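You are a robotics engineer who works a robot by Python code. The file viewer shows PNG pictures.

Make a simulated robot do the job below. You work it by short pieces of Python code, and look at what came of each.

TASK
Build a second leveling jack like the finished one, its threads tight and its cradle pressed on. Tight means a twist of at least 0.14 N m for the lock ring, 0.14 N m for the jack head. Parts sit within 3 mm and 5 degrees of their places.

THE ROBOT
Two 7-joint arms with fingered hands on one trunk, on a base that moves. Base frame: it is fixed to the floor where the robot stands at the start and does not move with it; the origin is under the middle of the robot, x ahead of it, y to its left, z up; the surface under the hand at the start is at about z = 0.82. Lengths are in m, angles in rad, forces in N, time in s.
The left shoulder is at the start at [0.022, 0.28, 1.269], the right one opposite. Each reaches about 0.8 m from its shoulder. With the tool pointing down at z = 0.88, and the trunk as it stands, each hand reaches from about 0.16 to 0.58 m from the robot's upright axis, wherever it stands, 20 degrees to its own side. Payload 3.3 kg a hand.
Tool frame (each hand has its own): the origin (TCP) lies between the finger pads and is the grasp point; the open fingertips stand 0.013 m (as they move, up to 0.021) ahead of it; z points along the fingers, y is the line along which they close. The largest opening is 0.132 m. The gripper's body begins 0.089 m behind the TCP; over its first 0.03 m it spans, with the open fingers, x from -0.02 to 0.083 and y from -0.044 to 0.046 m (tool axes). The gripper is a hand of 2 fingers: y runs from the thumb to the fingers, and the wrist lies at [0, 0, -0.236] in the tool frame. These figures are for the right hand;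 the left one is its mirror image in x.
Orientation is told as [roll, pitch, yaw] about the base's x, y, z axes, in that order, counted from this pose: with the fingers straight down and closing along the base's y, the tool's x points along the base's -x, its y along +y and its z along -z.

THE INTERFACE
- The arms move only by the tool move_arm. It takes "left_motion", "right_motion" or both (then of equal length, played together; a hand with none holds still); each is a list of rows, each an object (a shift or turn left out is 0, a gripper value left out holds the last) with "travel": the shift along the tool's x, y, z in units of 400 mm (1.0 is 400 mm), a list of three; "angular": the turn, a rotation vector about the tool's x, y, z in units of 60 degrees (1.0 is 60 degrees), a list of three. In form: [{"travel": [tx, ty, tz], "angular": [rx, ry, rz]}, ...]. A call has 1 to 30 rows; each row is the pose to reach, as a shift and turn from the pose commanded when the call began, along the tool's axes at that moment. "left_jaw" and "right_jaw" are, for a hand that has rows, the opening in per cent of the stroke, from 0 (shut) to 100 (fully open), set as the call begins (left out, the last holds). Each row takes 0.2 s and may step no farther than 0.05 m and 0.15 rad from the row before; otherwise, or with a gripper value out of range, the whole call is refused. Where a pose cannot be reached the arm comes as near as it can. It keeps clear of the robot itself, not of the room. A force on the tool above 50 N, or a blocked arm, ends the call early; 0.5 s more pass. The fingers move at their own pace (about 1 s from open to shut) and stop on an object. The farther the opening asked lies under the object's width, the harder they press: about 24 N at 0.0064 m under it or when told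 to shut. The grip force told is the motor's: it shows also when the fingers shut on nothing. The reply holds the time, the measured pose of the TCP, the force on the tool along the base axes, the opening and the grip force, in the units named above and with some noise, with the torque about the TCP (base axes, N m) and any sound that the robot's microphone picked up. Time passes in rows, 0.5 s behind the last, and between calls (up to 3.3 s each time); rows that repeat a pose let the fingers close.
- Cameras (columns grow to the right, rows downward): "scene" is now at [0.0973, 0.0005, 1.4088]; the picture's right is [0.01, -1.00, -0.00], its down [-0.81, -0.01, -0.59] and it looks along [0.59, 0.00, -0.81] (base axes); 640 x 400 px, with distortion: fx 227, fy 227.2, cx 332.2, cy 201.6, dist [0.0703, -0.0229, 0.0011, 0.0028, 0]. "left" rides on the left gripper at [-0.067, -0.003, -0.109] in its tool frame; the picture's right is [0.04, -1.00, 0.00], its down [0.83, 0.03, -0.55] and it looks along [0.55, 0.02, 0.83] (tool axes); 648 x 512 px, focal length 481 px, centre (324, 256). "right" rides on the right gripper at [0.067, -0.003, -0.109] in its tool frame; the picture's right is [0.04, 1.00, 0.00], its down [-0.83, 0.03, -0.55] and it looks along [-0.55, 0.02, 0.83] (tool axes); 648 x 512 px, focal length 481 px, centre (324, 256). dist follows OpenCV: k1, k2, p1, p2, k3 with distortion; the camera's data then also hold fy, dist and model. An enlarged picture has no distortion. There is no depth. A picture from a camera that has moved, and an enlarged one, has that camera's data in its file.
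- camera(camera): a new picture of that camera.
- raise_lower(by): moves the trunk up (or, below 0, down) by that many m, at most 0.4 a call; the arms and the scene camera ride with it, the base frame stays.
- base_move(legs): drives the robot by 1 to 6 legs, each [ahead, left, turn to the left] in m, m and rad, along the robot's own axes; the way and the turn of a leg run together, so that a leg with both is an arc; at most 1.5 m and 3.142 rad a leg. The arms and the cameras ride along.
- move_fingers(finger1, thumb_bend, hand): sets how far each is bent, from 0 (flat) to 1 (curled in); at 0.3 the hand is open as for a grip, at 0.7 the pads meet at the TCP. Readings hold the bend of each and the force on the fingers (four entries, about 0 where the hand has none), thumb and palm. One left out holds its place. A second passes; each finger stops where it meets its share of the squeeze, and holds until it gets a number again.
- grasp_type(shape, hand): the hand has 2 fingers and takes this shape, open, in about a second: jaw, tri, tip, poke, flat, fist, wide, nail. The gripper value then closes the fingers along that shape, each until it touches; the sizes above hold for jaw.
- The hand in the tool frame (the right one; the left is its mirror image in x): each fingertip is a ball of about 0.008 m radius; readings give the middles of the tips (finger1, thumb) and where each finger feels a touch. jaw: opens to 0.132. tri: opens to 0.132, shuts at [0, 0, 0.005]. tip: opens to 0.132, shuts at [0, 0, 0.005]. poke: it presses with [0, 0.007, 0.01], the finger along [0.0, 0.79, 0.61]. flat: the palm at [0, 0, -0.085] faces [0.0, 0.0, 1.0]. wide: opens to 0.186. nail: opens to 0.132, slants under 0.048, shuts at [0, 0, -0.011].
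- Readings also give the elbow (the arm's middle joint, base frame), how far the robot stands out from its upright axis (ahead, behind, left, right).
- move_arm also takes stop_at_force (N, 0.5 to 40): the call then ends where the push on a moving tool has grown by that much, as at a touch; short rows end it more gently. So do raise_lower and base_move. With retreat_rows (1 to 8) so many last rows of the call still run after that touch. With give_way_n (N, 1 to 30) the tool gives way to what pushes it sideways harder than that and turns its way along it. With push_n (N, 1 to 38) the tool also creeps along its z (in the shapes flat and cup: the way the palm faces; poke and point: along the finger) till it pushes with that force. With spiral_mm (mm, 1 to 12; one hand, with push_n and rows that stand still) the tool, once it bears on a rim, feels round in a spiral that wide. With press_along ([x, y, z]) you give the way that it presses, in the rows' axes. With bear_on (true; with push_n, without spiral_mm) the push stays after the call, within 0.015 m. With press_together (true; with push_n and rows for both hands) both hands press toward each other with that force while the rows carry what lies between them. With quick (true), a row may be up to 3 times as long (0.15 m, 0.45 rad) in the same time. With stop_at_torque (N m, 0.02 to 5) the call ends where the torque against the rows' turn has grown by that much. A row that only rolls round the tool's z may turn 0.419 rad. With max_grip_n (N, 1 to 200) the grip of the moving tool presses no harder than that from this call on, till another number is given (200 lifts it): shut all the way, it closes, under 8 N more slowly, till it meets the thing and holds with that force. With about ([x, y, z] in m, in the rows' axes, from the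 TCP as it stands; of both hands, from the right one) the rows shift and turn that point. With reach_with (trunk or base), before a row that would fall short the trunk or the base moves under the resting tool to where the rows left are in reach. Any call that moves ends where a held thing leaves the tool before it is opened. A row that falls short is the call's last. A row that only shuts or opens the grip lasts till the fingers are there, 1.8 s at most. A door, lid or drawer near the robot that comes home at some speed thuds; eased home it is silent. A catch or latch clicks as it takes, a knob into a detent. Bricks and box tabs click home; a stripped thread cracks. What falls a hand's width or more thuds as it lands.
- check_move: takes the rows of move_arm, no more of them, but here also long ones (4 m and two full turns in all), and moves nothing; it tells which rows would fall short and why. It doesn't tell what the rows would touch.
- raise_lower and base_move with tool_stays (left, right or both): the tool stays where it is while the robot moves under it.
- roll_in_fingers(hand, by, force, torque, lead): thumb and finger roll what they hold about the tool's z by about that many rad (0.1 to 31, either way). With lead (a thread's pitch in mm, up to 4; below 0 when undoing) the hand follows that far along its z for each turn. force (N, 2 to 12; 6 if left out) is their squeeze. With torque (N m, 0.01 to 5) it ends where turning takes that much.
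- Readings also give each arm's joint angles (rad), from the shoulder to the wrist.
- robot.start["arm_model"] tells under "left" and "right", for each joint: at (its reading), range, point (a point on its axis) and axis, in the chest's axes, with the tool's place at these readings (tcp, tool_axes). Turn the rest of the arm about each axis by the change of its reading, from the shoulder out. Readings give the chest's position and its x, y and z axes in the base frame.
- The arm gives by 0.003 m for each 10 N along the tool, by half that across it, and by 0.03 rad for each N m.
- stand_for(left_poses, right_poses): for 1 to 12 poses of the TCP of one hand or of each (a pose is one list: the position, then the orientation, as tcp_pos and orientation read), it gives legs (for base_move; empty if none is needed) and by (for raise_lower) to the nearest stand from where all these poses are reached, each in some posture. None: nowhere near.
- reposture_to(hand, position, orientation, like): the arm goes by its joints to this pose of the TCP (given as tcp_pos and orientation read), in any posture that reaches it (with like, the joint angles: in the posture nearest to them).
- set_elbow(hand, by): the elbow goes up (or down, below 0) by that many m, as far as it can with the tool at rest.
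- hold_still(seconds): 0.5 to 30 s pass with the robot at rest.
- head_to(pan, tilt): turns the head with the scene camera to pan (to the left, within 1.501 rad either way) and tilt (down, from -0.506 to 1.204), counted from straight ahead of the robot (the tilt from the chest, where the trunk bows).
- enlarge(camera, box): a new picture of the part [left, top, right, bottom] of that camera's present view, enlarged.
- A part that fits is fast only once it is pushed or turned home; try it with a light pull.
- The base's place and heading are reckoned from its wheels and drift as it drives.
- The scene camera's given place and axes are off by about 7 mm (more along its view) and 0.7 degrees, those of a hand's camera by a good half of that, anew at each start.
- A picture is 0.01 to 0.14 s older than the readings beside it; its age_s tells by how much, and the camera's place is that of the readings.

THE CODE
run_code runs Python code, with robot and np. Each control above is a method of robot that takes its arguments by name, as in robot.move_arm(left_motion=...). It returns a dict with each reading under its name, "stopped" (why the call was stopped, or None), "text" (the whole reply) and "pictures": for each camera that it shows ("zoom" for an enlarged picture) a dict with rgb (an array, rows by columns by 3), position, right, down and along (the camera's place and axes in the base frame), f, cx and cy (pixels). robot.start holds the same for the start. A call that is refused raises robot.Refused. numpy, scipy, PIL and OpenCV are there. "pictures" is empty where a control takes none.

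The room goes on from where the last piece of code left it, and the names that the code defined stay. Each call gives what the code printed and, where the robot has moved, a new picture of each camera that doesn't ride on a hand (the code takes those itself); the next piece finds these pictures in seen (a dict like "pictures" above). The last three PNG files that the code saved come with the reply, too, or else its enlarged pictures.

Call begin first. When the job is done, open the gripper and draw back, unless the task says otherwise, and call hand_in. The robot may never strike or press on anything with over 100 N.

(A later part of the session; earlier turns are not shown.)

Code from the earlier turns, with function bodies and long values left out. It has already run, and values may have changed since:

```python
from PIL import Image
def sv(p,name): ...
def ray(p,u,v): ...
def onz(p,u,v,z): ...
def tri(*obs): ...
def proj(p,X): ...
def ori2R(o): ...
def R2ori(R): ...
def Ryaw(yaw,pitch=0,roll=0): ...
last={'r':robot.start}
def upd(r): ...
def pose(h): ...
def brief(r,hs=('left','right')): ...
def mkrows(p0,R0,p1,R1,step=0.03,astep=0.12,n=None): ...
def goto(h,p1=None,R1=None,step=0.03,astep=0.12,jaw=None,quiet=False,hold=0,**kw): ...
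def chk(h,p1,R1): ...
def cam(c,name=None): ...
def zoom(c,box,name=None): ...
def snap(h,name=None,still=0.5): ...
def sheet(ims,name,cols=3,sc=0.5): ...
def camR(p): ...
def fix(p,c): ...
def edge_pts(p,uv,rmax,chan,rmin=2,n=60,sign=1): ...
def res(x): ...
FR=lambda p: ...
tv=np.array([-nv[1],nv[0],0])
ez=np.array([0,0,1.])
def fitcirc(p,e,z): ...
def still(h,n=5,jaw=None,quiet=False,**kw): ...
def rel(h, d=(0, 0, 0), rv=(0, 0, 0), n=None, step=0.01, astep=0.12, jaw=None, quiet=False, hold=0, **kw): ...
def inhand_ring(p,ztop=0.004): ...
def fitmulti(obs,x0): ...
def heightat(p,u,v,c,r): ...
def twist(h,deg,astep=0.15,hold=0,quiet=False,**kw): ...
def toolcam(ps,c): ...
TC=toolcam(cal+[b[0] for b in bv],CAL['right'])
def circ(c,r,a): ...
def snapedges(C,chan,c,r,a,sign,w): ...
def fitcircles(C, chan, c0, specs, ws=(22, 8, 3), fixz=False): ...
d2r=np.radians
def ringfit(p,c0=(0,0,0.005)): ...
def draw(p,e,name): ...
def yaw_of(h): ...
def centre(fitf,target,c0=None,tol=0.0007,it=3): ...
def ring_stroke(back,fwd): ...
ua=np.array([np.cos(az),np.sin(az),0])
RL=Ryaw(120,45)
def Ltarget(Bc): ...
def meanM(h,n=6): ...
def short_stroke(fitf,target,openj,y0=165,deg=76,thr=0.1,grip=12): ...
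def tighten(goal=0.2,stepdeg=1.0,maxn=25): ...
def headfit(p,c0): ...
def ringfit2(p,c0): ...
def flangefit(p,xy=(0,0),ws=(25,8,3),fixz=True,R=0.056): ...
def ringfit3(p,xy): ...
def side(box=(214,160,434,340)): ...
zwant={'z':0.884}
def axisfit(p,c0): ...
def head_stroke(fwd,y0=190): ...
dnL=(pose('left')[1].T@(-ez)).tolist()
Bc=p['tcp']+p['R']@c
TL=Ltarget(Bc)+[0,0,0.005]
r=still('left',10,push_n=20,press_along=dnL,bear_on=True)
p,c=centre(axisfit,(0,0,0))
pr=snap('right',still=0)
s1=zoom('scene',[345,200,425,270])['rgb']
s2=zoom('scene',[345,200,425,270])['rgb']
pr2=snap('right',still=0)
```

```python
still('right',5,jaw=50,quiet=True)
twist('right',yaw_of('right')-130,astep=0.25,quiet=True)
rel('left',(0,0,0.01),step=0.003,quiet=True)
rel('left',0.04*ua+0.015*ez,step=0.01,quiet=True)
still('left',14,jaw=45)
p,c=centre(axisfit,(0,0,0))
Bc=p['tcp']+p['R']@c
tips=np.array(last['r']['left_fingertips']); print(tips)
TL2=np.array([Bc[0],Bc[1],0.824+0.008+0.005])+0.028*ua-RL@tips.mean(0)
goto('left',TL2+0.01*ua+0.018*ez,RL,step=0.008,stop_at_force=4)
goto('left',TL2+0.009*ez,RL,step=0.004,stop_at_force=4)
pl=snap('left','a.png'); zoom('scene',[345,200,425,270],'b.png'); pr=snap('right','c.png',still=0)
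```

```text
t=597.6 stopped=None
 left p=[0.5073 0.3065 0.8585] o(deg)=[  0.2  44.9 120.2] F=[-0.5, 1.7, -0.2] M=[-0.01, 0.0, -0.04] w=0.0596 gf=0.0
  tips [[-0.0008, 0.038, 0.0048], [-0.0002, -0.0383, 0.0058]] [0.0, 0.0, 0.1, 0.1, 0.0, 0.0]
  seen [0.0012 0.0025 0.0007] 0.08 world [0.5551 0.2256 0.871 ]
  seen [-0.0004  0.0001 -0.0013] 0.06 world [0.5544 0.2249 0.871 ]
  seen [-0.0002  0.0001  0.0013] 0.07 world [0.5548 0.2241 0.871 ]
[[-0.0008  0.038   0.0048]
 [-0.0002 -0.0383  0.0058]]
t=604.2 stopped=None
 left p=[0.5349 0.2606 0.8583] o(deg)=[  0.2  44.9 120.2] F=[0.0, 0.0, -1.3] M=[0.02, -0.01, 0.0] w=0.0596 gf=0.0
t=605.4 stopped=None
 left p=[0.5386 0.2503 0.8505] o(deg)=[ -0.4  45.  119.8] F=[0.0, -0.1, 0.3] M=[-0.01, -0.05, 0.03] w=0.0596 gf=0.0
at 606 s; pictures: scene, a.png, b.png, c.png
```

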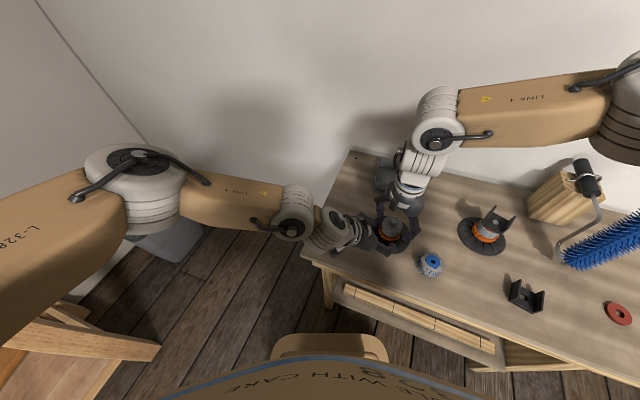

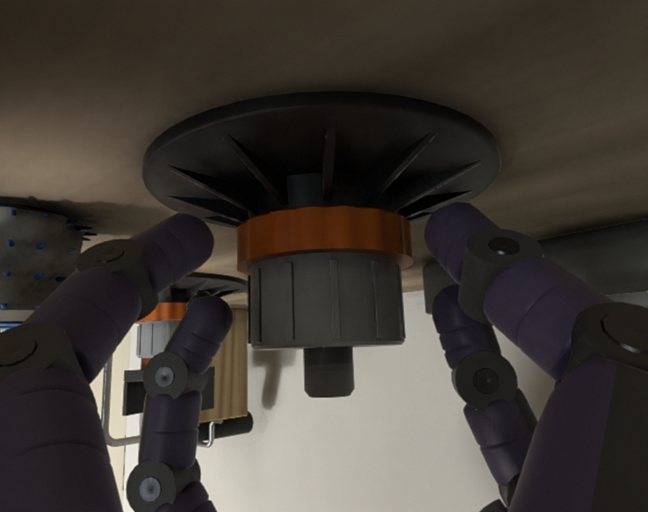

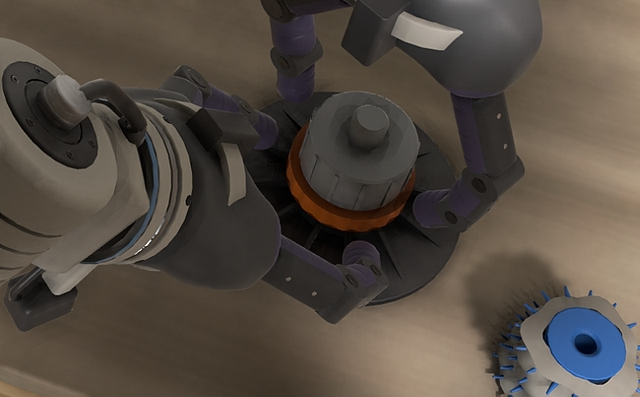

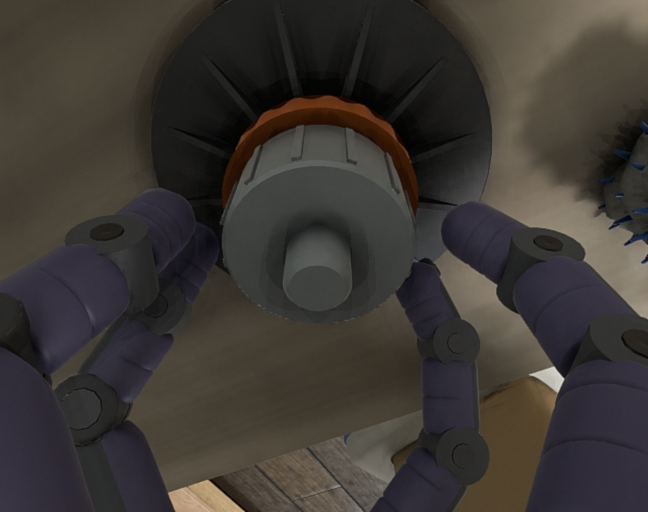

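```python
r=rel('left',(0,0,-0.016),step=0.0012,stop_at_force=3)
r=still('left',10,push_n=20,press_along=dnL,bear_on=True)
p,c=centre(axisfit,(0,0,0))
still('right',5,jaw=0,max_grip_n=14)
print('gripped',meanM('right',3))
pr=snap('right',still=0); s1=zoom('scene',[345,200,425,270])['rgb']; l1=cam('left')['rgb']
tighten(0.225,1.0,10)
s2=zoom('scene',[345,200,425,270])['rgb']; pr2=snap('right',still=0); l2=cam('left')['rgb']
sheet([l1[::-1,::-1],l2[::-1,::-1]],'a.png',2,1); sheet([s1,s2],'b.png',2,1)
```

```text
t=608.4 stopped=stopped in row 10 (left hand): the force on the tool changed by as much as was asked; the commanded pose now lies on the row's line, as far along as the tool got
 left p=[0.5385 0.2516 0.8417] o(deg)=[ -0.2  45.1 119.9] F=[-0.3, -0.6, 0.1] M=[-0.01, 0.01, -0.02] w=0.0594 gf=0.0
t=610.5 stopped=None
 left p=[0.5391 0.25   0.8419] o(deg)=[  0.7  45.9 120.4] F=[-1.8, 3.7, 19.9] M=[-0.24, 0.27, -0.16] w=0.0592 gf=0.0
  tips [[-0.0003, 0.0387, 0.006], [-0.0002, -0.0386, 0.0041]] [14.3, 0.0, 0.0, 0.0, 5.3, 0.0]
  seen [0.0009 0.0001 0.0005] 0.06 world [0.5547 0.2247 0.871 ]
  seen [0.0013 0.0003 0.0006] 0.05 world [0.5547 0.2245 0.871 ]
  seen [-0.0005 -0.0002 -0.0006] 0.06 world [0.5562 0.2248 0.871 ]
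t=616.0 stopped=None
 right p=[0.5563 0.2243 0.8699] o(deg)=[ -0.1  -0.3 129.3] F=[0.3, 0.7, -0.1] M=[0.01, -0.01, 0.03] w=0.0430 gf=13.8
  tips [[0.0002, 0.0285, 0.0053], [-0.0002, -0.0301, 0.0041]] [13.1, 0.0, 0.0, 0.1, 13.2, 0.0]
gripped (array([0.0033, 0.0167, 0.0167]), array([ 0.0033,  0.12  , -0.02  ]))
0 128.5 [0.11, 0.05, 0.08, 0.09] 0.082 [-2.02, 0.18, 0.37] [-1.98, 2.76, 19.37] []
1 127.8 [0.16, 0.16, 0.16, 0.1] 0.145 [-0.19, 1.89, 0.04] [-0.91, 1.45, 19.52] []
2 126.6 [0.21, 0.23, 0.22, 0.19] 0.213 [0.38, 0.29, -0.12] [-1.66, 2.29, 19.41] []
3 126.1 [0.22, 0.21, 0.21, 0.21] 0.212 [0.36, -0.34, 0.04] [-1.77, 1.99, 19.53] []
4 124.9 [0.24, 0.26, 0.2, 0.24] 0.235 [0.35, -0.32, 0.31] [-2.27, 1.75, 19.69] []
at 628 s; pictures: scene, a.png, b.png
```

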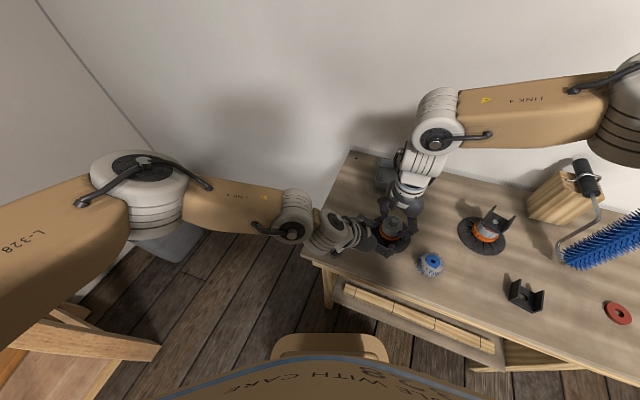

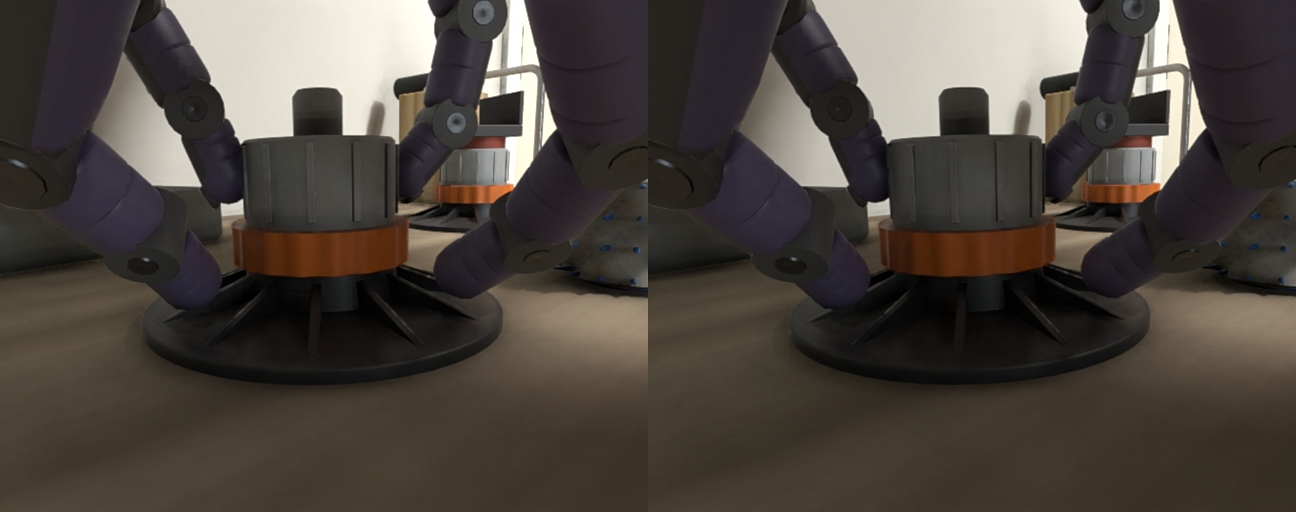

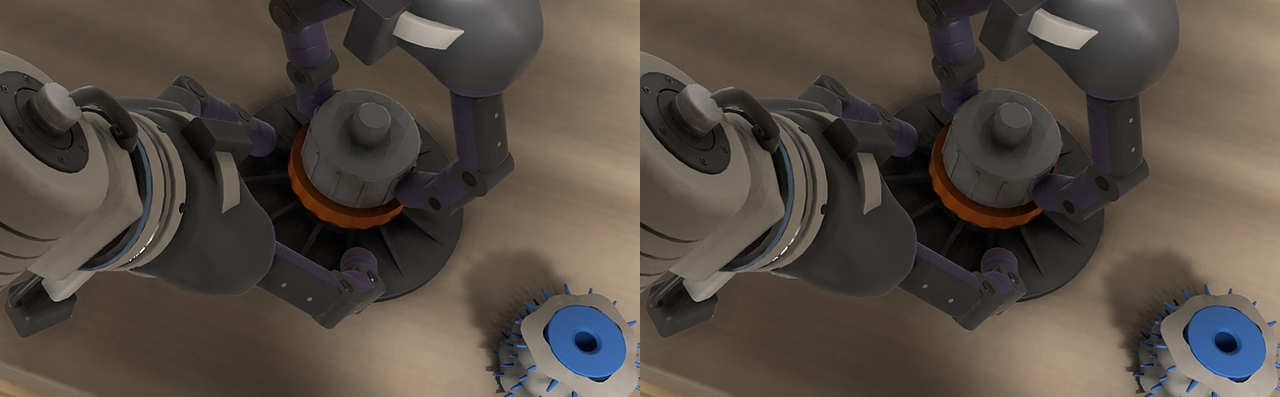

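```python
twist('right',-0.7,quiet=True)
still('right',5,jaw=52,quiet=True)
rel('right',(0,0,0.09),step=0.015)
rel('left',(0,0,0.012),step=0.004,quiet=True)
rel('left',0.03*ua+0.01*ez,step=0.01,quiet=True)
goto('left',[0.51,0.33,0.885],Ryaw(110,47),step=0.02,jaw=100,hold=2)
pl=snap('left','a.png')
goto('right',[0.40,0.10,0.98],Ryaw(60))
goto('right',[0.33,-0.10,0.97],Ryaw(10))
chk('right',[0.37,-0.232,0.835],Ryaw(0))
goto('right',[0.345,-0.225,0.93],Ryaw(0),step=0.02)
p=snap('right','b.png'); print(last['r']['right_elbow'],last['r']['right_joint angles'])
```

```text
t=632.0 stopped=None
 right p=[0.5559 0.223  0.9599] o(deg)=[ -0.2   0.1 125. ] F=[0.1, 0.9, -0.3] M=[0.03, 0.03, 0.02] w=0.0689 gf=0.0
t=635.9 stopped=None
 left p=[0.5123 0.3297 0.885 ] o(deg)=[  0.3  47.  110.5] F=[0.3, 0.4, -0.7] M=[-0.03, 0.03, 0.01] w=0.1312 gf=0.1
t=639.1 stopped=None
 right p=[0.3998 0.0982 0.9815] o(deg)=[ 0.4 -0.1 60. ] F=[0.0, 0.4, 0.1] M=[0.02, 0.02, 0.01] w=0.0689 gf=0.0
t=640.4 stopped=None
 right p=[0.3919 0.0737 0.9789] o(deg)=[ 0.5  0.1 53.9] F=[-0.1, 0.0, 0.0] M=[0.05, 0.02, 0.01] w=0.0689 gf=0.1
every row is in reach
right fingertips at the last pose, as now bent (base frame): [[0.369, -0.189, 0.829], [0.369, -0.274, 0.83]]
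t=642.3 stopped=None
 right p=[ 0.3731 -0.044   0.9602] o(deg)=[ 0.4  0.1 32.7] F=[0.3, -1.1, 0.6] M=[0.0, 0.01, -0.02] w=0.0689 gf=0.1
[0.2187, -0.176, 1.2848] [2.527, 1.422, -2.506, 2.377, -1.485, 0.087, 0.332]
at 643 s; pictures: scene, a.png, b.png
```

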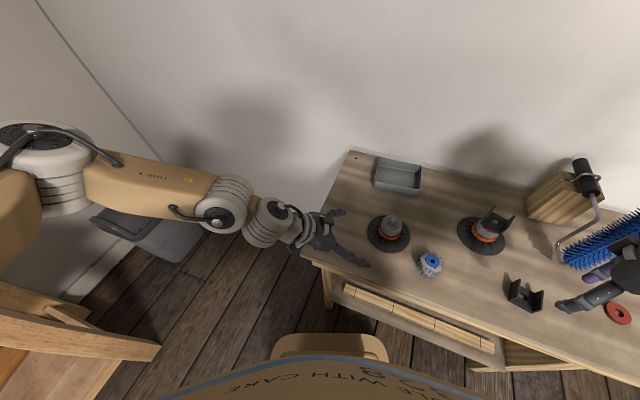

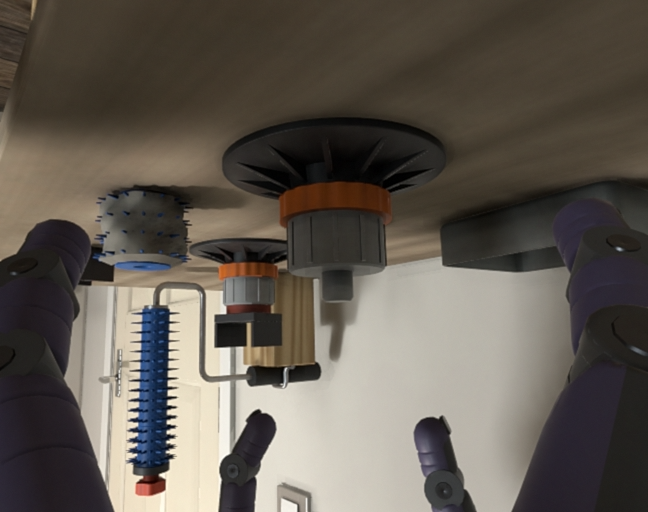

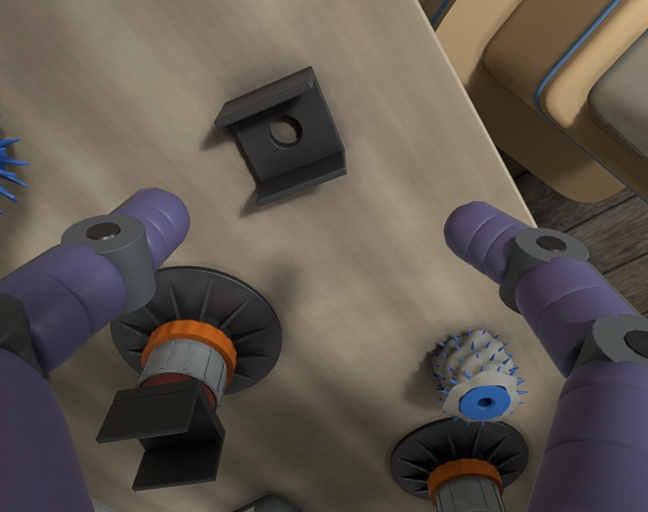

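```python
pc0=p
for P,y in [([0.35,-0.225,0.93],0),([0.35,-0.225,0.93],30),([0.36,-0.15,0.95],30)]:
    p0,R0_=pose('right'); rows=mkrows(p0,R0_,np.array(P),Ryaw(y),0.02,0.1)
    print(robot.check_move(right_motion=rows)['text'])
print(robot.stand_for(right_poses=[[0.37,-0.232,0.835,0,0,0],[0.37,-0.232,0.93,0,0,0]])['text'])
r=upd(robot.hold_still(seconds=0.5)); print(r['text'])
```

```text
right hand would fall short: row 1, 2, 3, 4, 5, 6, 7, 8, 9, 10 (row 1: joint 3, 5 at its end (1 is at the shoulder); short by 0.018 m and 0.052 rad; another posture of the arm reaches the last pose; with reach_with the robot looks for a place from which the rows are in reach)
right fingertips at the last pose, as now bent (base frame): [[0.349, -0.182, 0.924], [0.349, -0.267, 0.925]]
right hand would fall short: row 1, 2, 3, 4, 5, 6, 7, 8, 9, 10 (row 1: joint 3, 5 at its end (1 is at the shoulder); short by 0.018 m and 0.0 rad; another posture of the arm reaches the last pose; with reach_with the robot looks for a place from which the rows are in reach)
right fingertips at the last pose, as now bent (base frame): [[0.328, -0.188, 0.924], [0.37, -0.262, 0.925]]
right hand would fall short: row 1, 2, 3, 4, 5, 6 (row 1: joint 3, 5 at its end (1 is at the shoulder); short by 0.018 m and 0.0 rad; another posture of the arm reaches the last pose; with reach_with the robot looks for a place from which the rows are in reach)
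right fingertips at the last pose, as now bent (base frame): [[0.339, -0.113, 0.943], [0.381, -0.186, 0.945]]
legs: []
by: 0.0
clock: 643.3
left_tcp_pos: [0.5118, 0.3294, 0.8844]
left_orientation: [0.008, 0.821, 1.928]
left_contact_force: [0.3, 0.0, -0.2]
left_mean force: [-0.05, -0.07, 0.04]
left_moment: [-0.01, 0.01, -0.04]
left_gripper_width: 0.1312
left_gripper_force: 0.1
left_shape: jaw
left_bend: [0.3, 0.31]
left_finger forces: [0.0, 0.0, 0.0, 0.0, 0.0, 0.0]
left_fingertips: [[-0.0007, 0.0743, 0.0047], [-0.0005, -0.0729, 0.0044]]
left_joint angles: [1.384, 0.278, -2.005, 1.799, -0.258, -0.4, -0.038]
left_elbow: [0.443, 0.7276, 1.1806]
right_tcp_pos: [0.3732, -0.0444, 0.9602]
right_orientation: [0.007, 0.001, 0.57]
right_contact_force: [-0.3, 1.0, 0.4]
right_mean force: [0.21, 0.21, -0.36]
right_moment: [-0.04, -0.04, 0.01]
right_gripper_width: 0.0689
right_gripper_force: 0.0
right_shape: jaw
right_bend: [0.49, 0.49]
right_finger forces: [0.0, 0.0, 0.0, 0.1, 0.0, 0.0]
right_fingertips: [[0.0005, 0.0419, 0.006], [-0.0002, -0.0428, 0.0054]]
right_joint angles: [2.527, 1.422, -2.506, 2.377, -1.485, 0.087, 0.332]
right_elbow: [0.2187, -0.176, 1.2848]
trunk travel left (down, up): [-0.53, 0.231]
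robot x, y, heading: [0.1412, 0.392, 0.003]
stands out: [0.453, 0.306, 0.395, 0.636]
chest position: [0.1486, 0.389, 1.2482]
chest axes: [[0.9999, 0.0037, -0.0167], [-0.0037, 1.0, 0.0017], [0.0167, -0.0016, 0.9999]]
head pan, tilt: [0.0, 0.93]
at 643 s; pictures: scene
```

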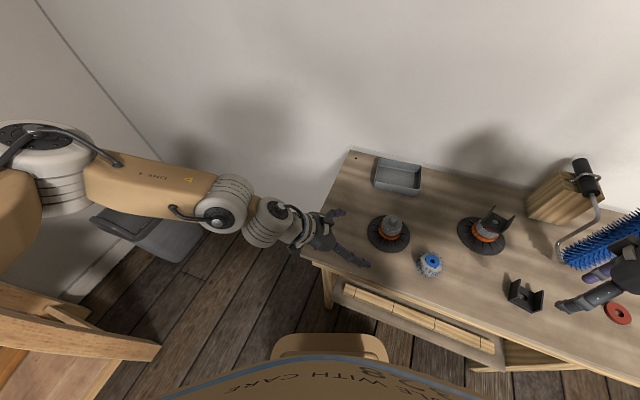

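```python
_brief=brief
def brief(r,hs=('left','right')):
    _brief(r,hs)
    for l in r['text'].split('\n'):
        if any(w in l.lower() for w in('short','sound','click','crack','heard','thud','snap','sank','spiral')) and l!=r['stopped']: print('  !!',l)
goto('left',[0.48,0.40,0.96],Ryaw(120,35))
goto('left',[0.44,0.58,1.06],Ryaw(150,5))
r=upd(robot.base_move(legs=[[-0.27*tv[0]-0.002,-0.27*tv[1],0]])); brief(r); print(r['robot x, y, heading'])
chk('right',[0.35,-0.23,0.93],Ryaw(20))
```

```text
t=644.5 stopped=None
 left p=[0.4796 0.4003 0.9603] o(deg)=[ -0.3  35.2 119.7] F=[0.4, 0.1, 0.0] M=[-0.02, 0.0, -0.03] w=0.1312 gf=0.1
t=647.0 stopped=None
 left p=[0.4395 0.5815 1.0597] o(deg)=[  0.1   5.  149.9] F=[0.6, 0.0, -0.7] M=[0.01, 0.01, 0.02] w=0.1312 gf=0.1
t=649.6 stopped=None
 left p=[0.3436 0.3325 1.0601] o(deg)=[ -0.3   4.8 149.7] F=[0.0, 0.1, 0.6] M=[0.0, 0.0, 0.0] w=0.1312 gf=0.1
 right p=[ 0.2785 -0.2925  0.9607] o(deg)=[ 0.3  0.1 32.4] F=[-0.4, -0.4, 0.4] M=[0.01, 0.0, 0.02] w=0.0689 gf=0.0
[0.0441, 0.1431, 0.009]
every row is in reach
right fingertips at the last pose, as now bent (base frame): [[0.336, -0.19, 0.923], [0.365, -0.27, 0.924]]
at 650 s; pictures: scene
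```

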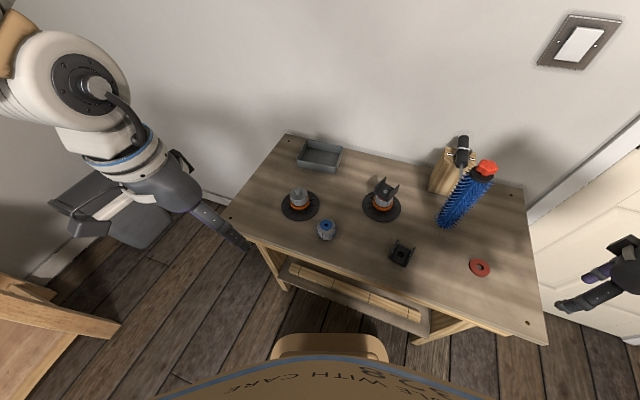

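```python
Rw=Ryaw(50)
goto('right',[0.365,-0.235,0.92],Rw,step=0.02)
r=upd(robot.grasp_type(shape='nail',hand='right'))
still('right',16,jaw=42)
goto('right',[0.368,-0.232,0.875],Rw,step=0.015)
p=snap('right','a.png'); print(last['r']['right_fingertips'],last['r']['right_gripper_width'])
def washfit(p,c0,ws=(20,6,3),fixz=False):
    im=p['rgb'].astype(float); ch=(im[...,0]-im[...,1])/(im.sum(2)+30)
    return fitcircles(TC,ch,c0,[(0.0225,0,d2r(np.linspace(110,250,30)),-1),(0.0085,0,d2r(np.linspace(-70,70,20)),1)],ws=ws,fixz=fixz)
c,m,e=washfit(p,(0,0,0.049)); print(c,m,p['tcp']+p['R']@c); draw(p,e,'a.png')
```

```text
t=651.3 stopped=None
 right p=[ 0.3662 -0.2335  0.9179] o(deg)=[-0.2  0.1 50.2] F=[0.0, 0.8, 0.2] M=[-0.02, 0.01, 0.02] w=0.0689 gf=0.0
t=657.1 stopped=None
 right p=[ 0.3662 -0.2336  0.9179] o(deg)=[-0.3  0.2 50. ] F=[0.0, -0.2, 0.2] M=[0.01, 0.04, 0.03] w=0.0558 gf=0.2
  tips [[0.0, 0.0371, -0.0058], [-0.0003, -0.0374, -0.006]] [0.0, 0.0, 0.1, 0.1, 0.0, 0.1]
t=658.2 stopped=None
 right p=[ 0.3666 -0.233   0.8758] o(deg)=[ 0.3 -0.4 50.1] F=[-0.5, 0.1, 0.4] M=[0.0, 0.01, 0.02] w=0.0558 gf=0.2
[[0.0, 0.0371, -0.0058], [-0.0003, -0.0374, -0.006]] 0.0558
[-0.0044 -0.0023  0.0537] 0.1396592998048254 [ 0.3709 -0.2308  0.8223]
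at 659 s; pictures: scene, a.png
```

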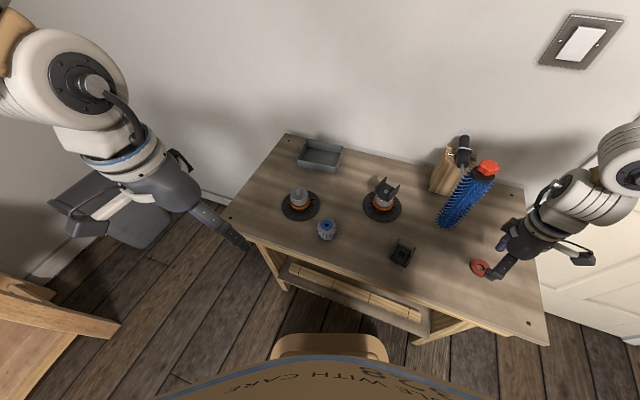

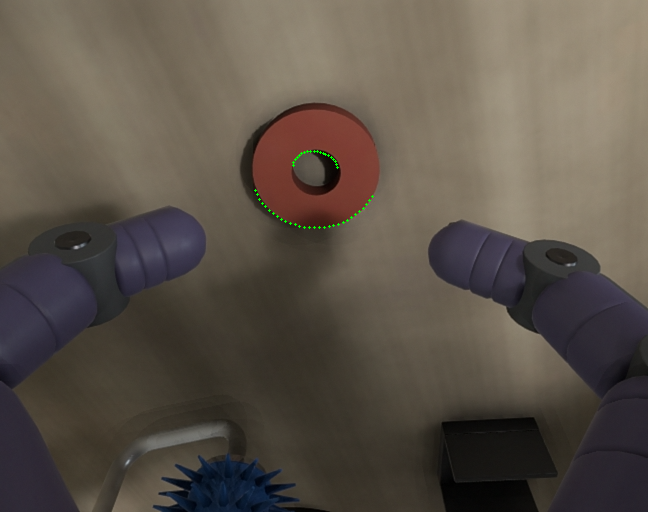

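```python
def washfit(p,c0,ws=(20,6,3),fixz=False):
    im=p['rgb'].astype(float); ch=(im[...,0]-im[...,1])/(im.sum(2)+30)
    return fitcircles(TC,ch,c0,[(0.022,0,d2r(np.linspace(125,235,30)),-1),(0.0083,0,d2r(np.linspace(-70,70,20)),1)],ws=ws,fixz=fixz)
c,m,e=washfit(p,(-0.003,-0.002,0.049)); print(c,m)
rel('right',p['R']@np.array([c[0],c[1],0])+[0,0,0.842-p['tcp'][2]],step=0.008,hold=2)
p=snap('right'); c,m,e=washfit(p,(0,0,0.016)); print(c,m,p['tcp']+p['R']@c)
rel('right',p['R']@np.array([c[0]+0.0005,c[1],0.005]),n=2,hold=2)
r=rel('right',(0,0,-0.02),step=0.001,stop_at_force=3)
p=snap('right'); c,m,e=washfit(p,(0,0,-0.001)); print(c,m,p['tcp']+p['R']@c); draw(p,e,'a.png'); print(last['r']['right_fingertips'],last['r']['right_mean force'])
```

```text
[-0.003  -0.0023  0.0505] 0.10465306787506116
t=660.2 stopped=None
 right p=[ 0.37   -0.2313  0.8427] o(deg)=[ 0.2 -0.2 50.1] F=[0.5, 0.4, -0.6] M=[0.03, -0.03, -0.03] w=0.0558 gf=0.1
[0.001  0.001  0.0164] 0.13610304475954876 [ 0.3687 -0.2313  0.8263]
t=661.6 stopped=None
 right p=[ 0.3686 -0.2329  0.8371] o(deg)=[ 0.2 -0.2 50.1] F=[-0.2, -0.4, 0.1] M=[-0.03, -0.02, -0.03] w=0.0558 gf=0.1
t=665.4 stopped=stopped in row 16 (right hand): the force on the tool changed by as much as was asked; the commanded pose now lies on the row's line, as far along as the tool got
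 right p=[ 0.3689 -0.2325  0.824 ] o(deg)=[ 0.2 -0.2 50.1] F=[-0.1, 0.4, -0.7] M=[0.01, 0.0, 0.0] w=0.0553 gf=0.1
[-0.0003 -0.0003 -0.0025] 0.15465210321560957 [ 0.3695 -0.2322  0.8264]
[[0.0, 0.0371, -0.0058], [0.0002, -0.0356, -0.0073]] [-0.06, -0.18, 0.63]
at 666 s; pictures: scene, a.png
```

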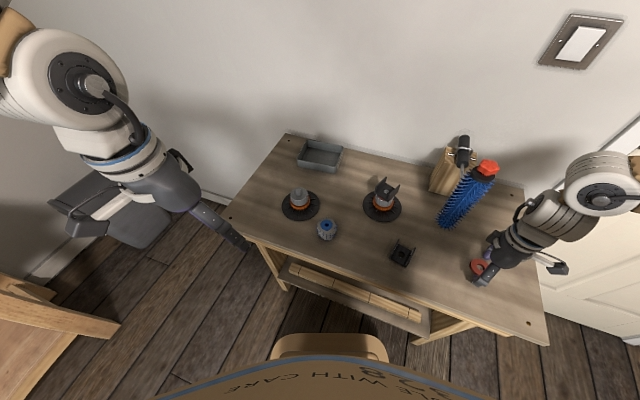

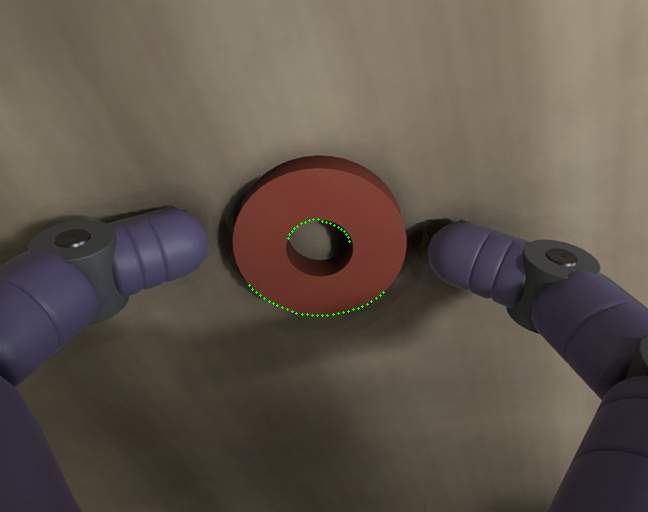

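```python
still('right',3,push_n=3)
still('right',10,jaw=0,max_grip_n=5,push_n=3)
p=snap('right','a.png',still=0); print(washfit(p,(0,0,-0.002),ws=(10,5,3))[:2])
rel('right',(0,0,0.032),step=0.008)
pw=snap('right','b.png'); print(washfit(pw,(0,0,-0.002),ws=(10,5,3))[:2]); r=last['r']; print(r['right_fingertips'],r['right_finger forces'],r.get('right_touch'),r['right_gripper_width'])
zoom('scene',[450,235,520,295],'c.png')
```

```text
t=666.8 stopped=None
 right p=[ 0.3692 -0.2327  0.8225] o(deg)=[ 0.1 -0.2 50. ] F=[-0.6, -1.1, 4.1] M=[-0.07, -0.08, 0.0] w=0.0549 gf=0.0
  tips [[0.0, 0.0371, -0.0058], [0.0002, -0.0356, -0.0073]] [0.1, 0.1, 0.0, 0.0, 3.4, 0.0]
t=670.6 stopped=None
 right p=[ 0.3672 -0.2319  0.822 ] o(deg)=[ 0.2 -0.2 50.1] F=[0.3, 1.4, 2.2] M=[-0.02, -0.03, 0.03] w=0.0384 gf=4.8
  tips [[-0.0011, 0.0209, -0.0112], [-0.0003, -0.033, -0.0104]] [5.3, 0.0, 0.0, 0.1, 5.2, 0.0]
(array([ 0.0024, -0.0004, -0.0059]), 0.43175794204775714)
t=672.1 stopped=None
 right p=[ 0.3676 -0.2326  0.8523] o(deg)=[ 0.3 -0.2 50.1] F=[-0.6, -0.5, -0.1] M=[0.01, 0.01, -0.01] w=0.0383 gf=5.0
(array([ 0.0022, -0.003 , -0.0076]), 0.36911574012628984)
[[0.0001, 0.0206, -0.0118], [-0.0003, -0.033, -0.0104]] [4.0, 0.1, 0.0, 0.1, 4.1, 0.1] [[-0.0027, 0.0151, -0.0048], [0.0021, -0.0283, -0.003]] 0.0383
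at 673 s; pictures: scene, a.png, b.png, c.png
```

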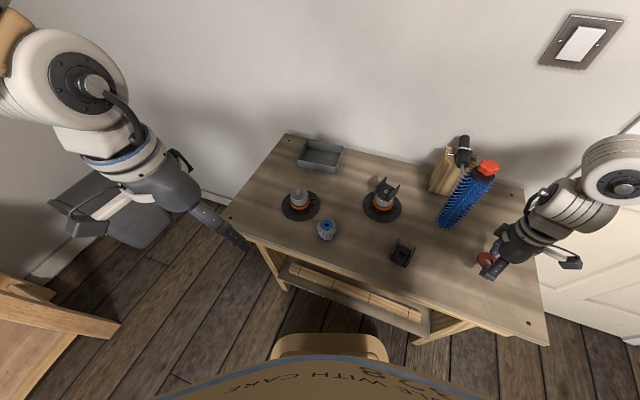

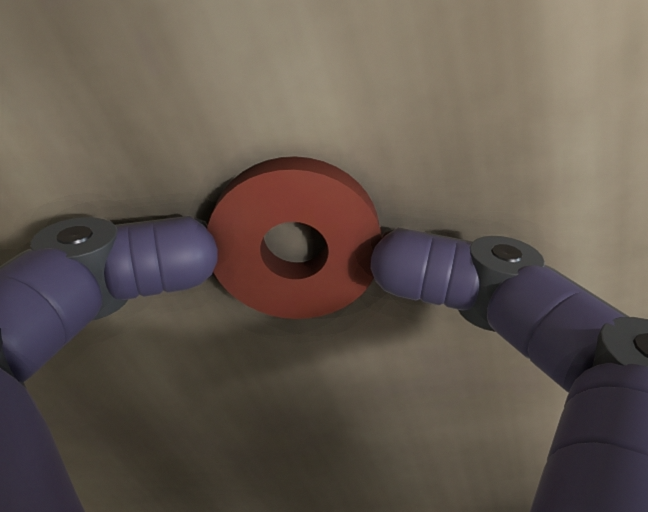

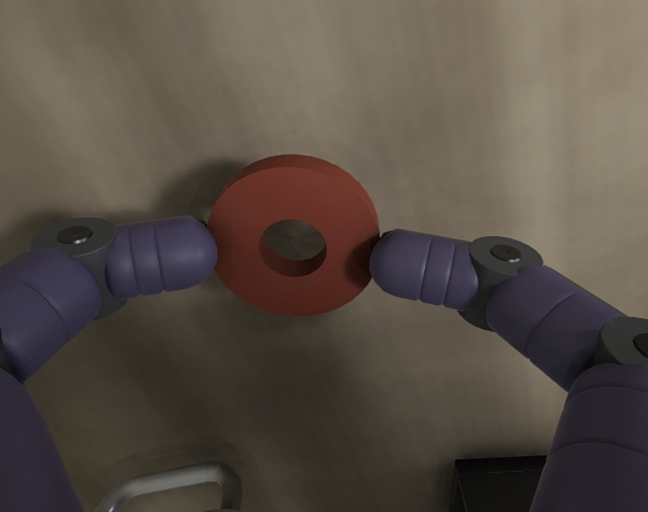

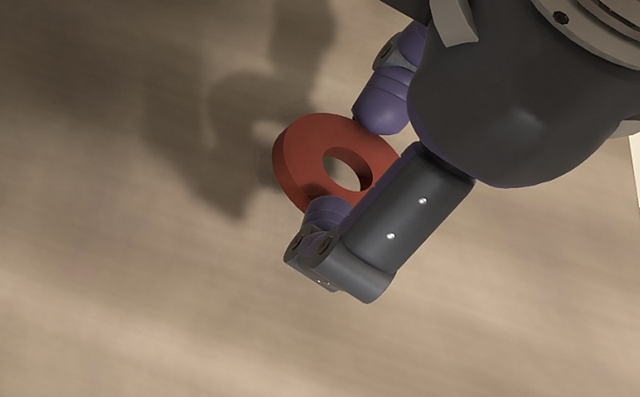

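```python
cw,m,e=washfit(pw,(0,-0.006,-0.004),ws=(12,5,3)); print(cw,m)
goto('right',[0.34,-0.20,0.93],Rw,step=0.012)
goto('right',[0.36,-0.03,0.98],Ryaw(70),step=0.02)
r=upd(robot.base_move(legs=[[0.16*tv[0],0.16*tv[1],0]])); brief(r); print(r['robot x, y, heading'])
chk('right',[0.555,0.224,0.88],Ryaw(70))
p=snap('right','a.png'); print(washfit(p,cw,ws=(12,5,3))[:2])
```

```text
[ 0.0004 -0.0065 -0.0041] 0.13174375812308528
t=674.6 stopped=None
 right p=[ 0.3393 -0.2002  0.9302] o(deg)=[-0.1  0.1 50. ] F=[-0.5, 0.8, 0.0] M=[-0.02, 0.02, -0.01] w=0.0383 gf=5.3
t=677.6 stopped=None
 right p=[ 0.3609 -0.0306  0.9794] o(deg)=[-0.1 -0.1 69.8] F=[0.3, 0.2, -0.9] M=[-0.01, -0.02, -0.02] w=0.0383 gf=4.6
t=679.4 stopped=None
 left p=[0.4013 0.4861 1.0598] o(deg)=[ -0.1   4.8 150. ] F=[0.8, -0.4, -0.3] M=[0.0, -0.01, 0.03] w=0.1312 gf=0.1
 right p=[0.4169 0.1209 0.9807] o(deg)=[-0.1  0.  69.8] F=[-0.3, -0.5, 0.1] M=[-0.02, -0.01, -0.01] w=0.0383 gf=4.9
[0.0994, 0.293, 0.001]
every row is in reach
right fingertips at the last pose, as now bent (base frame): [[0.535, 0.232, 0.892], [0.585, 0.214, 0.891]]
(array([ 0.0014, -0.0068, -0.0053]), 0.1332812963776124)
at 680 s; pictures: scene, a.png
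```

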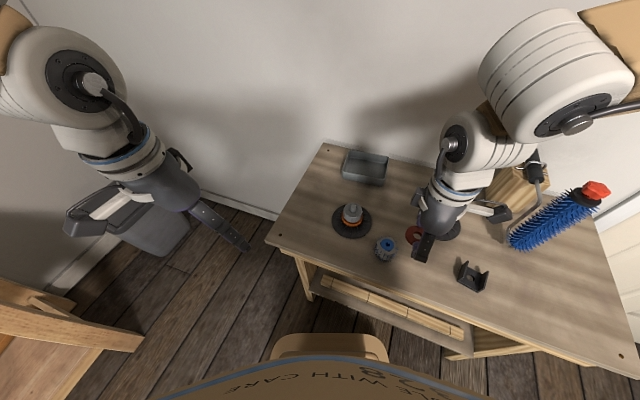

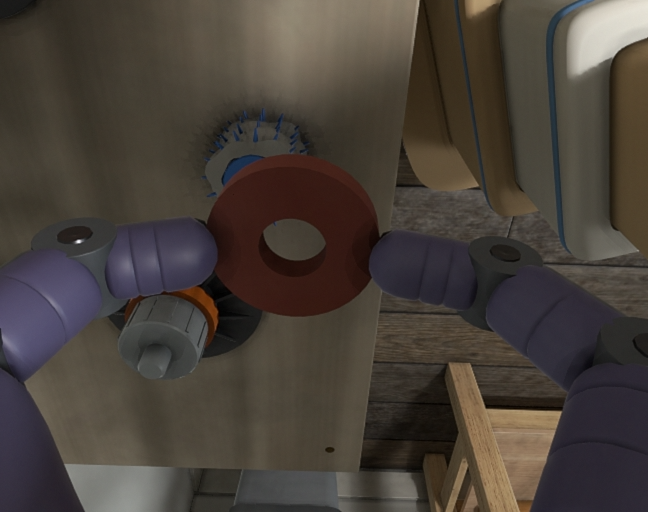

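```python
Bc=onz(FR(p),152,366,0.892); print(Bc)
Rp=Ryaw(20); offw=np.array([0.0008,-0.0066,0])
P=Bc-Rp@offw
goto('right',[P[0],P[1],0.96],Rp,step=0.02)
goto('right',[P[0],P[1],0.912],Rp,step=0.008,hold=1)
ub=np.array([np.cos(d2r(110)),np.sin(d2r(110)),0])
PL=np.array([Bc[0],Bc[1],0.895])+0.13*ub
goto('left',PL+0.06*ub+0.08*ez,Ryaw(110,40))
goto('left',PL,Ryaw(110,50),step=0.02,hold=2)
p=snap('right','a.png'); pl=snap('left',still=0)
uv=proj(pl,[Bc[0],Bc[1],0.89]); sbox=[uv[0]-100,uv[1]-75,uv[0]+100,uv[1]+75]; Image.fromarray(side(sbox)).save('b.png')
print(flangefit(p,(0.002,-0.0066),fixz=False)[:2], washfit(p,cw,ws=(8,5,3))[:2])
```

```text
[0.5481 0.2218 0.892 ]
t=682.2 stopped=None
 right p=[0.5474 0.2291 0.9601] o(deg)=[-0.3  0.1 20.2] F=[0.3, -0.3, 0.0] M=[-0.02, 0.03, 0.02] w=0.0383 gf=5.3
t=684.0 stopped=None
 right p=[0.5485 0.2291 0.9108] o(deg)=[ 0.2 -0.1 19.8] F=[0.1, 0.3, -1.3] M=[0.0, -0.01, -0.01] w=0.0383 gf=4.9
t=686.5 stopped=None
 left p=[0.4824 0.3988 0.9761] o(deg)=[  0.3  40.  110.2] F=[-0.3, -0.5, -0.1] M=[-0.02, 0.0, 0.0] w=0.1312 gf=0.0
t=688.2 stopped=None
 left p=[0.506  0.3433 0.894 ] o(deg)=[ -0.6  49.8 109.5] F=[0.2, -0.3, 0.0] M=[0.0, 0.01, 0.0] w=0.1312 gf=0.0
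(array([-0.0047, -0.0032,  0.0836]), 0.04502705338536167) (array([ 0.001 , -0.0067, -0.0049]), 0.16454294027776378)
at 689 s; pictures: scene, a.png, b.png
```

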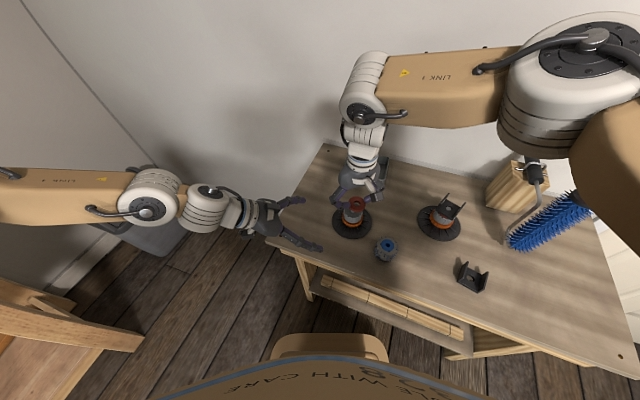

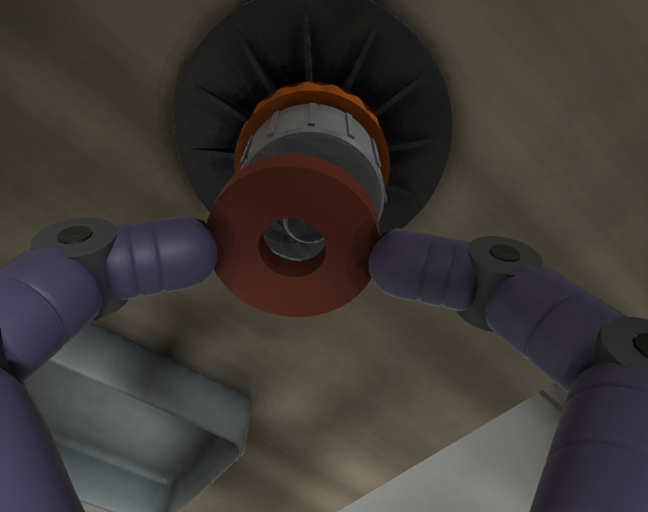

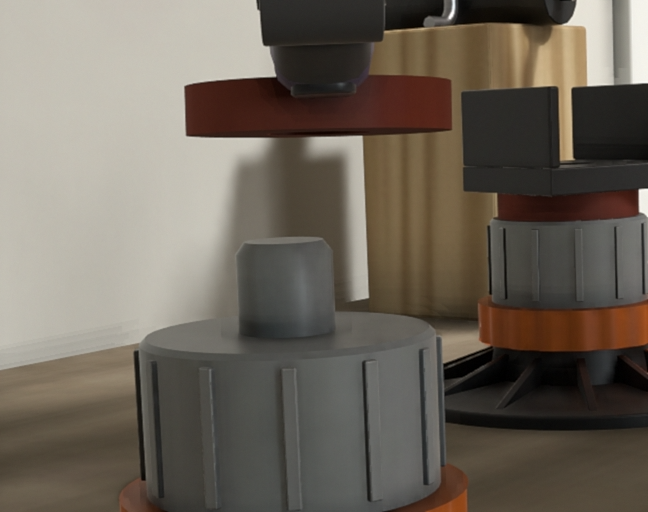

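```python
rel('right',p['R']@np.array([-0.0068,0.0035,0.013]),n=4,hold=2)
p=snap('right'); z=zoom('right',[220,160,370,310],'a.png'); Image.fromarray(side(sbox)).save('b.png')
print(flangefit(p,(0.002,-0.0066),fixz=False)[:2], washfit(p,cw,ws=(8,5,3))[:2])
```

```text
t=690.1 stopped=None
 right p=[0.5542 0.2341 0.8985] o(deg)=[ 0.2 -0.1 19.8] F=[0.7, -0.4, -0.4] M=[0.02, 0.0, -0.01] w=0.0383 gf=4.7
(array([ 0.0023, -0.0062,  0.0711]), 0.04372188251303838) (array([ 0.0001, -0.0066, -0.0039]), 0.1412401789540208)
at 691 s; pictures: scene, a.png, b.png
```

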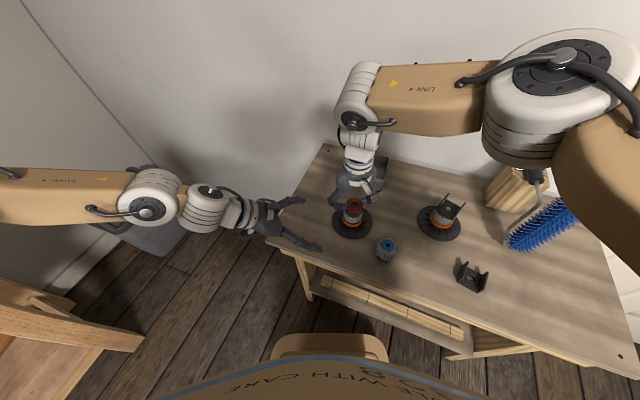

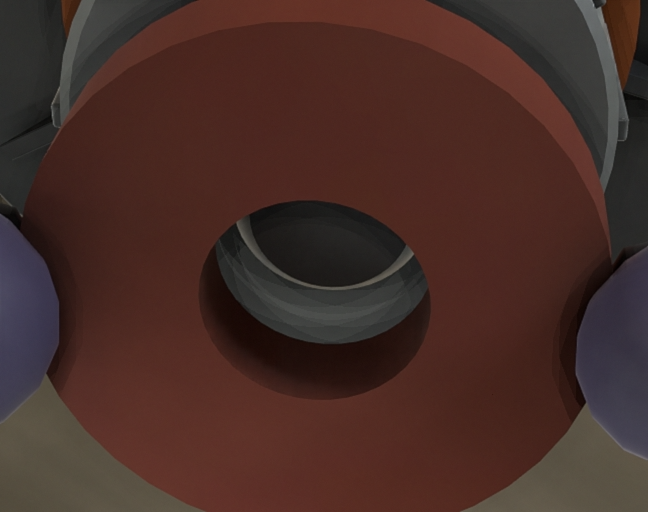

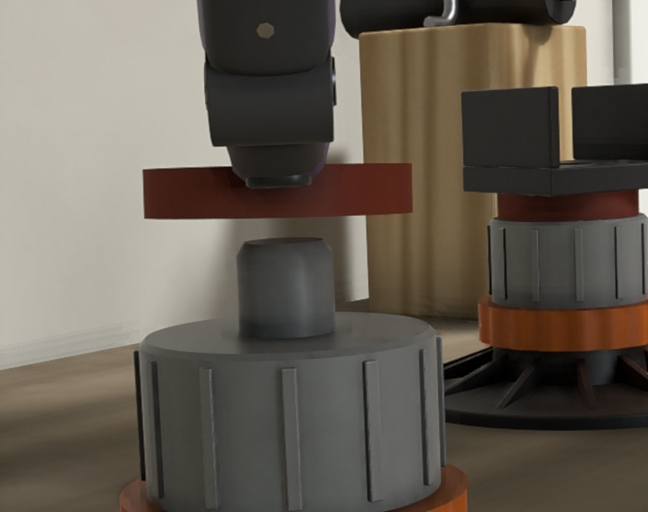

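```python
rel('right',p['R']@np.array([0.0007,0.0003,0.001]),n=1,hold=1)
r=rel('right',(0,0,-0.023),step=0.001,stop_at_force=2.5)
p=snap('right','a.png'); Image.fromarray(side(sbox)).save('b.png'); brief(last['r'],('right',)); print(last['r']['right_mean force'])
```

```text
t=691.0 stopped=None
 right p=[0.5515 0.2352 0.8974] o(deg)=[ 0.2 -0.1 19.8] F=[-0.2, 0.2, 0.3] M=[-0.03, -0.01, 0.01] w=0.0383 gf=5.1
t=695.8 stopped=stopped in row 21 (right hand): the force on the tool changed by as much as was asked; the commanded pose now lies on the row's line, as far along as the tool got
 right p=[0.5533 0.2337 0.879 ] o(deg)=[ 0.2 -0.1 19.8] F=[0.1, 0.3, -0.3] M=[0.01, -0.03, 0.02] w=0.0383 gf=4.7
t=696.3 stopped=None
 right p=[0.5532 0.2338 0.8791] o(deg)=[ 0.2 -0.1 19.8] F=[-0.5, 0.5, -1.3] M=[0.02, 0.02, 0.0] w=0.0383 gf=4.6
[0.31, -0.06, -0.16]
at 696 s; pictures: scene, a.png, b.png
```

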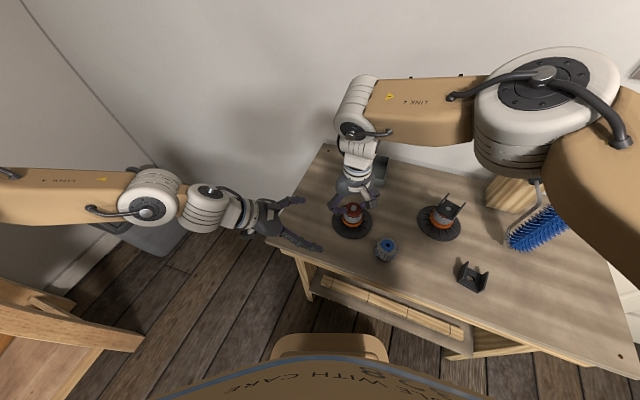

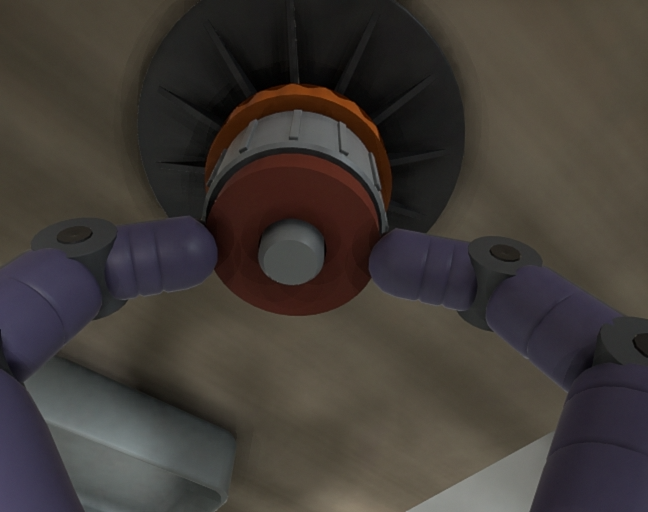

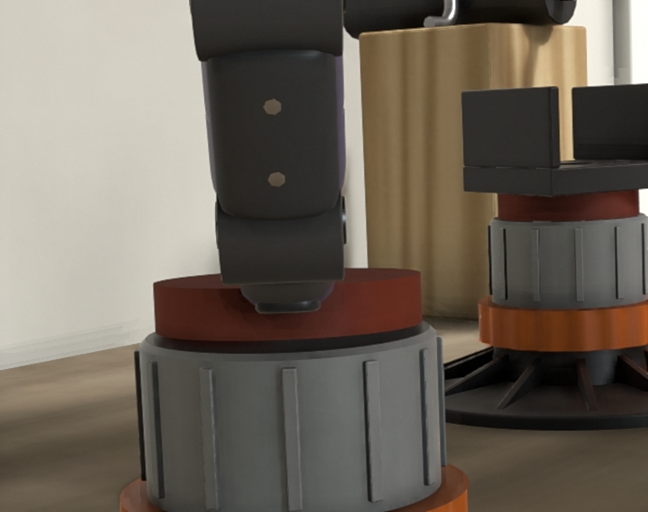

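```python
still('right',4,push_n=2)
still('right',10,jaw=48)
rel('right',(0,0,0.06),step=0.01)
p=snap('right','a.png'); Image.fromarray(side(sbox)).save('b.png')
r=upd(robot.grasp_type(shape='jaw',hand='right'))
goto('right',[0.44,0.08,0.98],Ryaw(40),step=0.025)
goto('right',[0.39,-0.035,0.94],Ryaw(40),step=0.02)
pc1=snap('right','c.png'); print(last['r']['right_joint angles'])
```

```text
t=697.4 stopped=None
 right p=[0.5532 0.2338 0.8786] o(deg)=[ 0.1 -0.1 19.8] F=[0.6, 0.6, 1.9] M=[-0.03, -0.01, 0.02] w=0.0383 gf=5.1
  tips [[0.0001, 0.0206, -0.0118], [-0.0003, -0.033, -0.0104]] [4.7, 0.0, 0.0, 0.0, 4.9, 0.0]
t=701.1 stopped=None
 right p=[0.5529 0.2334 0.8785] o(deg)=[ 0.2 -0.1 19.8] F=[-0.2, 0.5, -0.1] M=[-0.02, -0.02, 0.0] w=0.0632 gf=0.0
  tips [[0.001, 0.0391, -0.0002], [-0.0001, -0.0403, -0.001]] [0.1, 0.1, 0.1, 0.2, 0.0, 0.1]
t=702.7 stopped=None
 right p=[0.552  0.233  0.9392] o(deg)=[ 0.2 -0.1 19.8] F=[0.3, 0.4, 0.5] M=[0.0, 0.01, -0.01] w=0.0632 gf=0.2
t=706.8 stopped=None
 right p=[0.4403 0.0799 0.9801] o(deg)=[-0.3  0.2 40. ] F=[-0.6, -0.8, -0.3] M=[-0.02, 0.02, -0.03] w=0.1317 gf=0.1
t=709.2 stopped=None
 right p=[ 0.3916 -0.0333  0.9383] o(deg)=[ 0.2 -0.3 40.1] F=[-0.7, 0.2, -0.8] M=[-0.02, -0.01, 0.02] w=0.1317 gf=0.1
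[1.976, 0.944, -2.117, 2.309, -1.25, 0.017, 0.609]
at 710 s; pictures: scene, a.png, b.png, c.png
```

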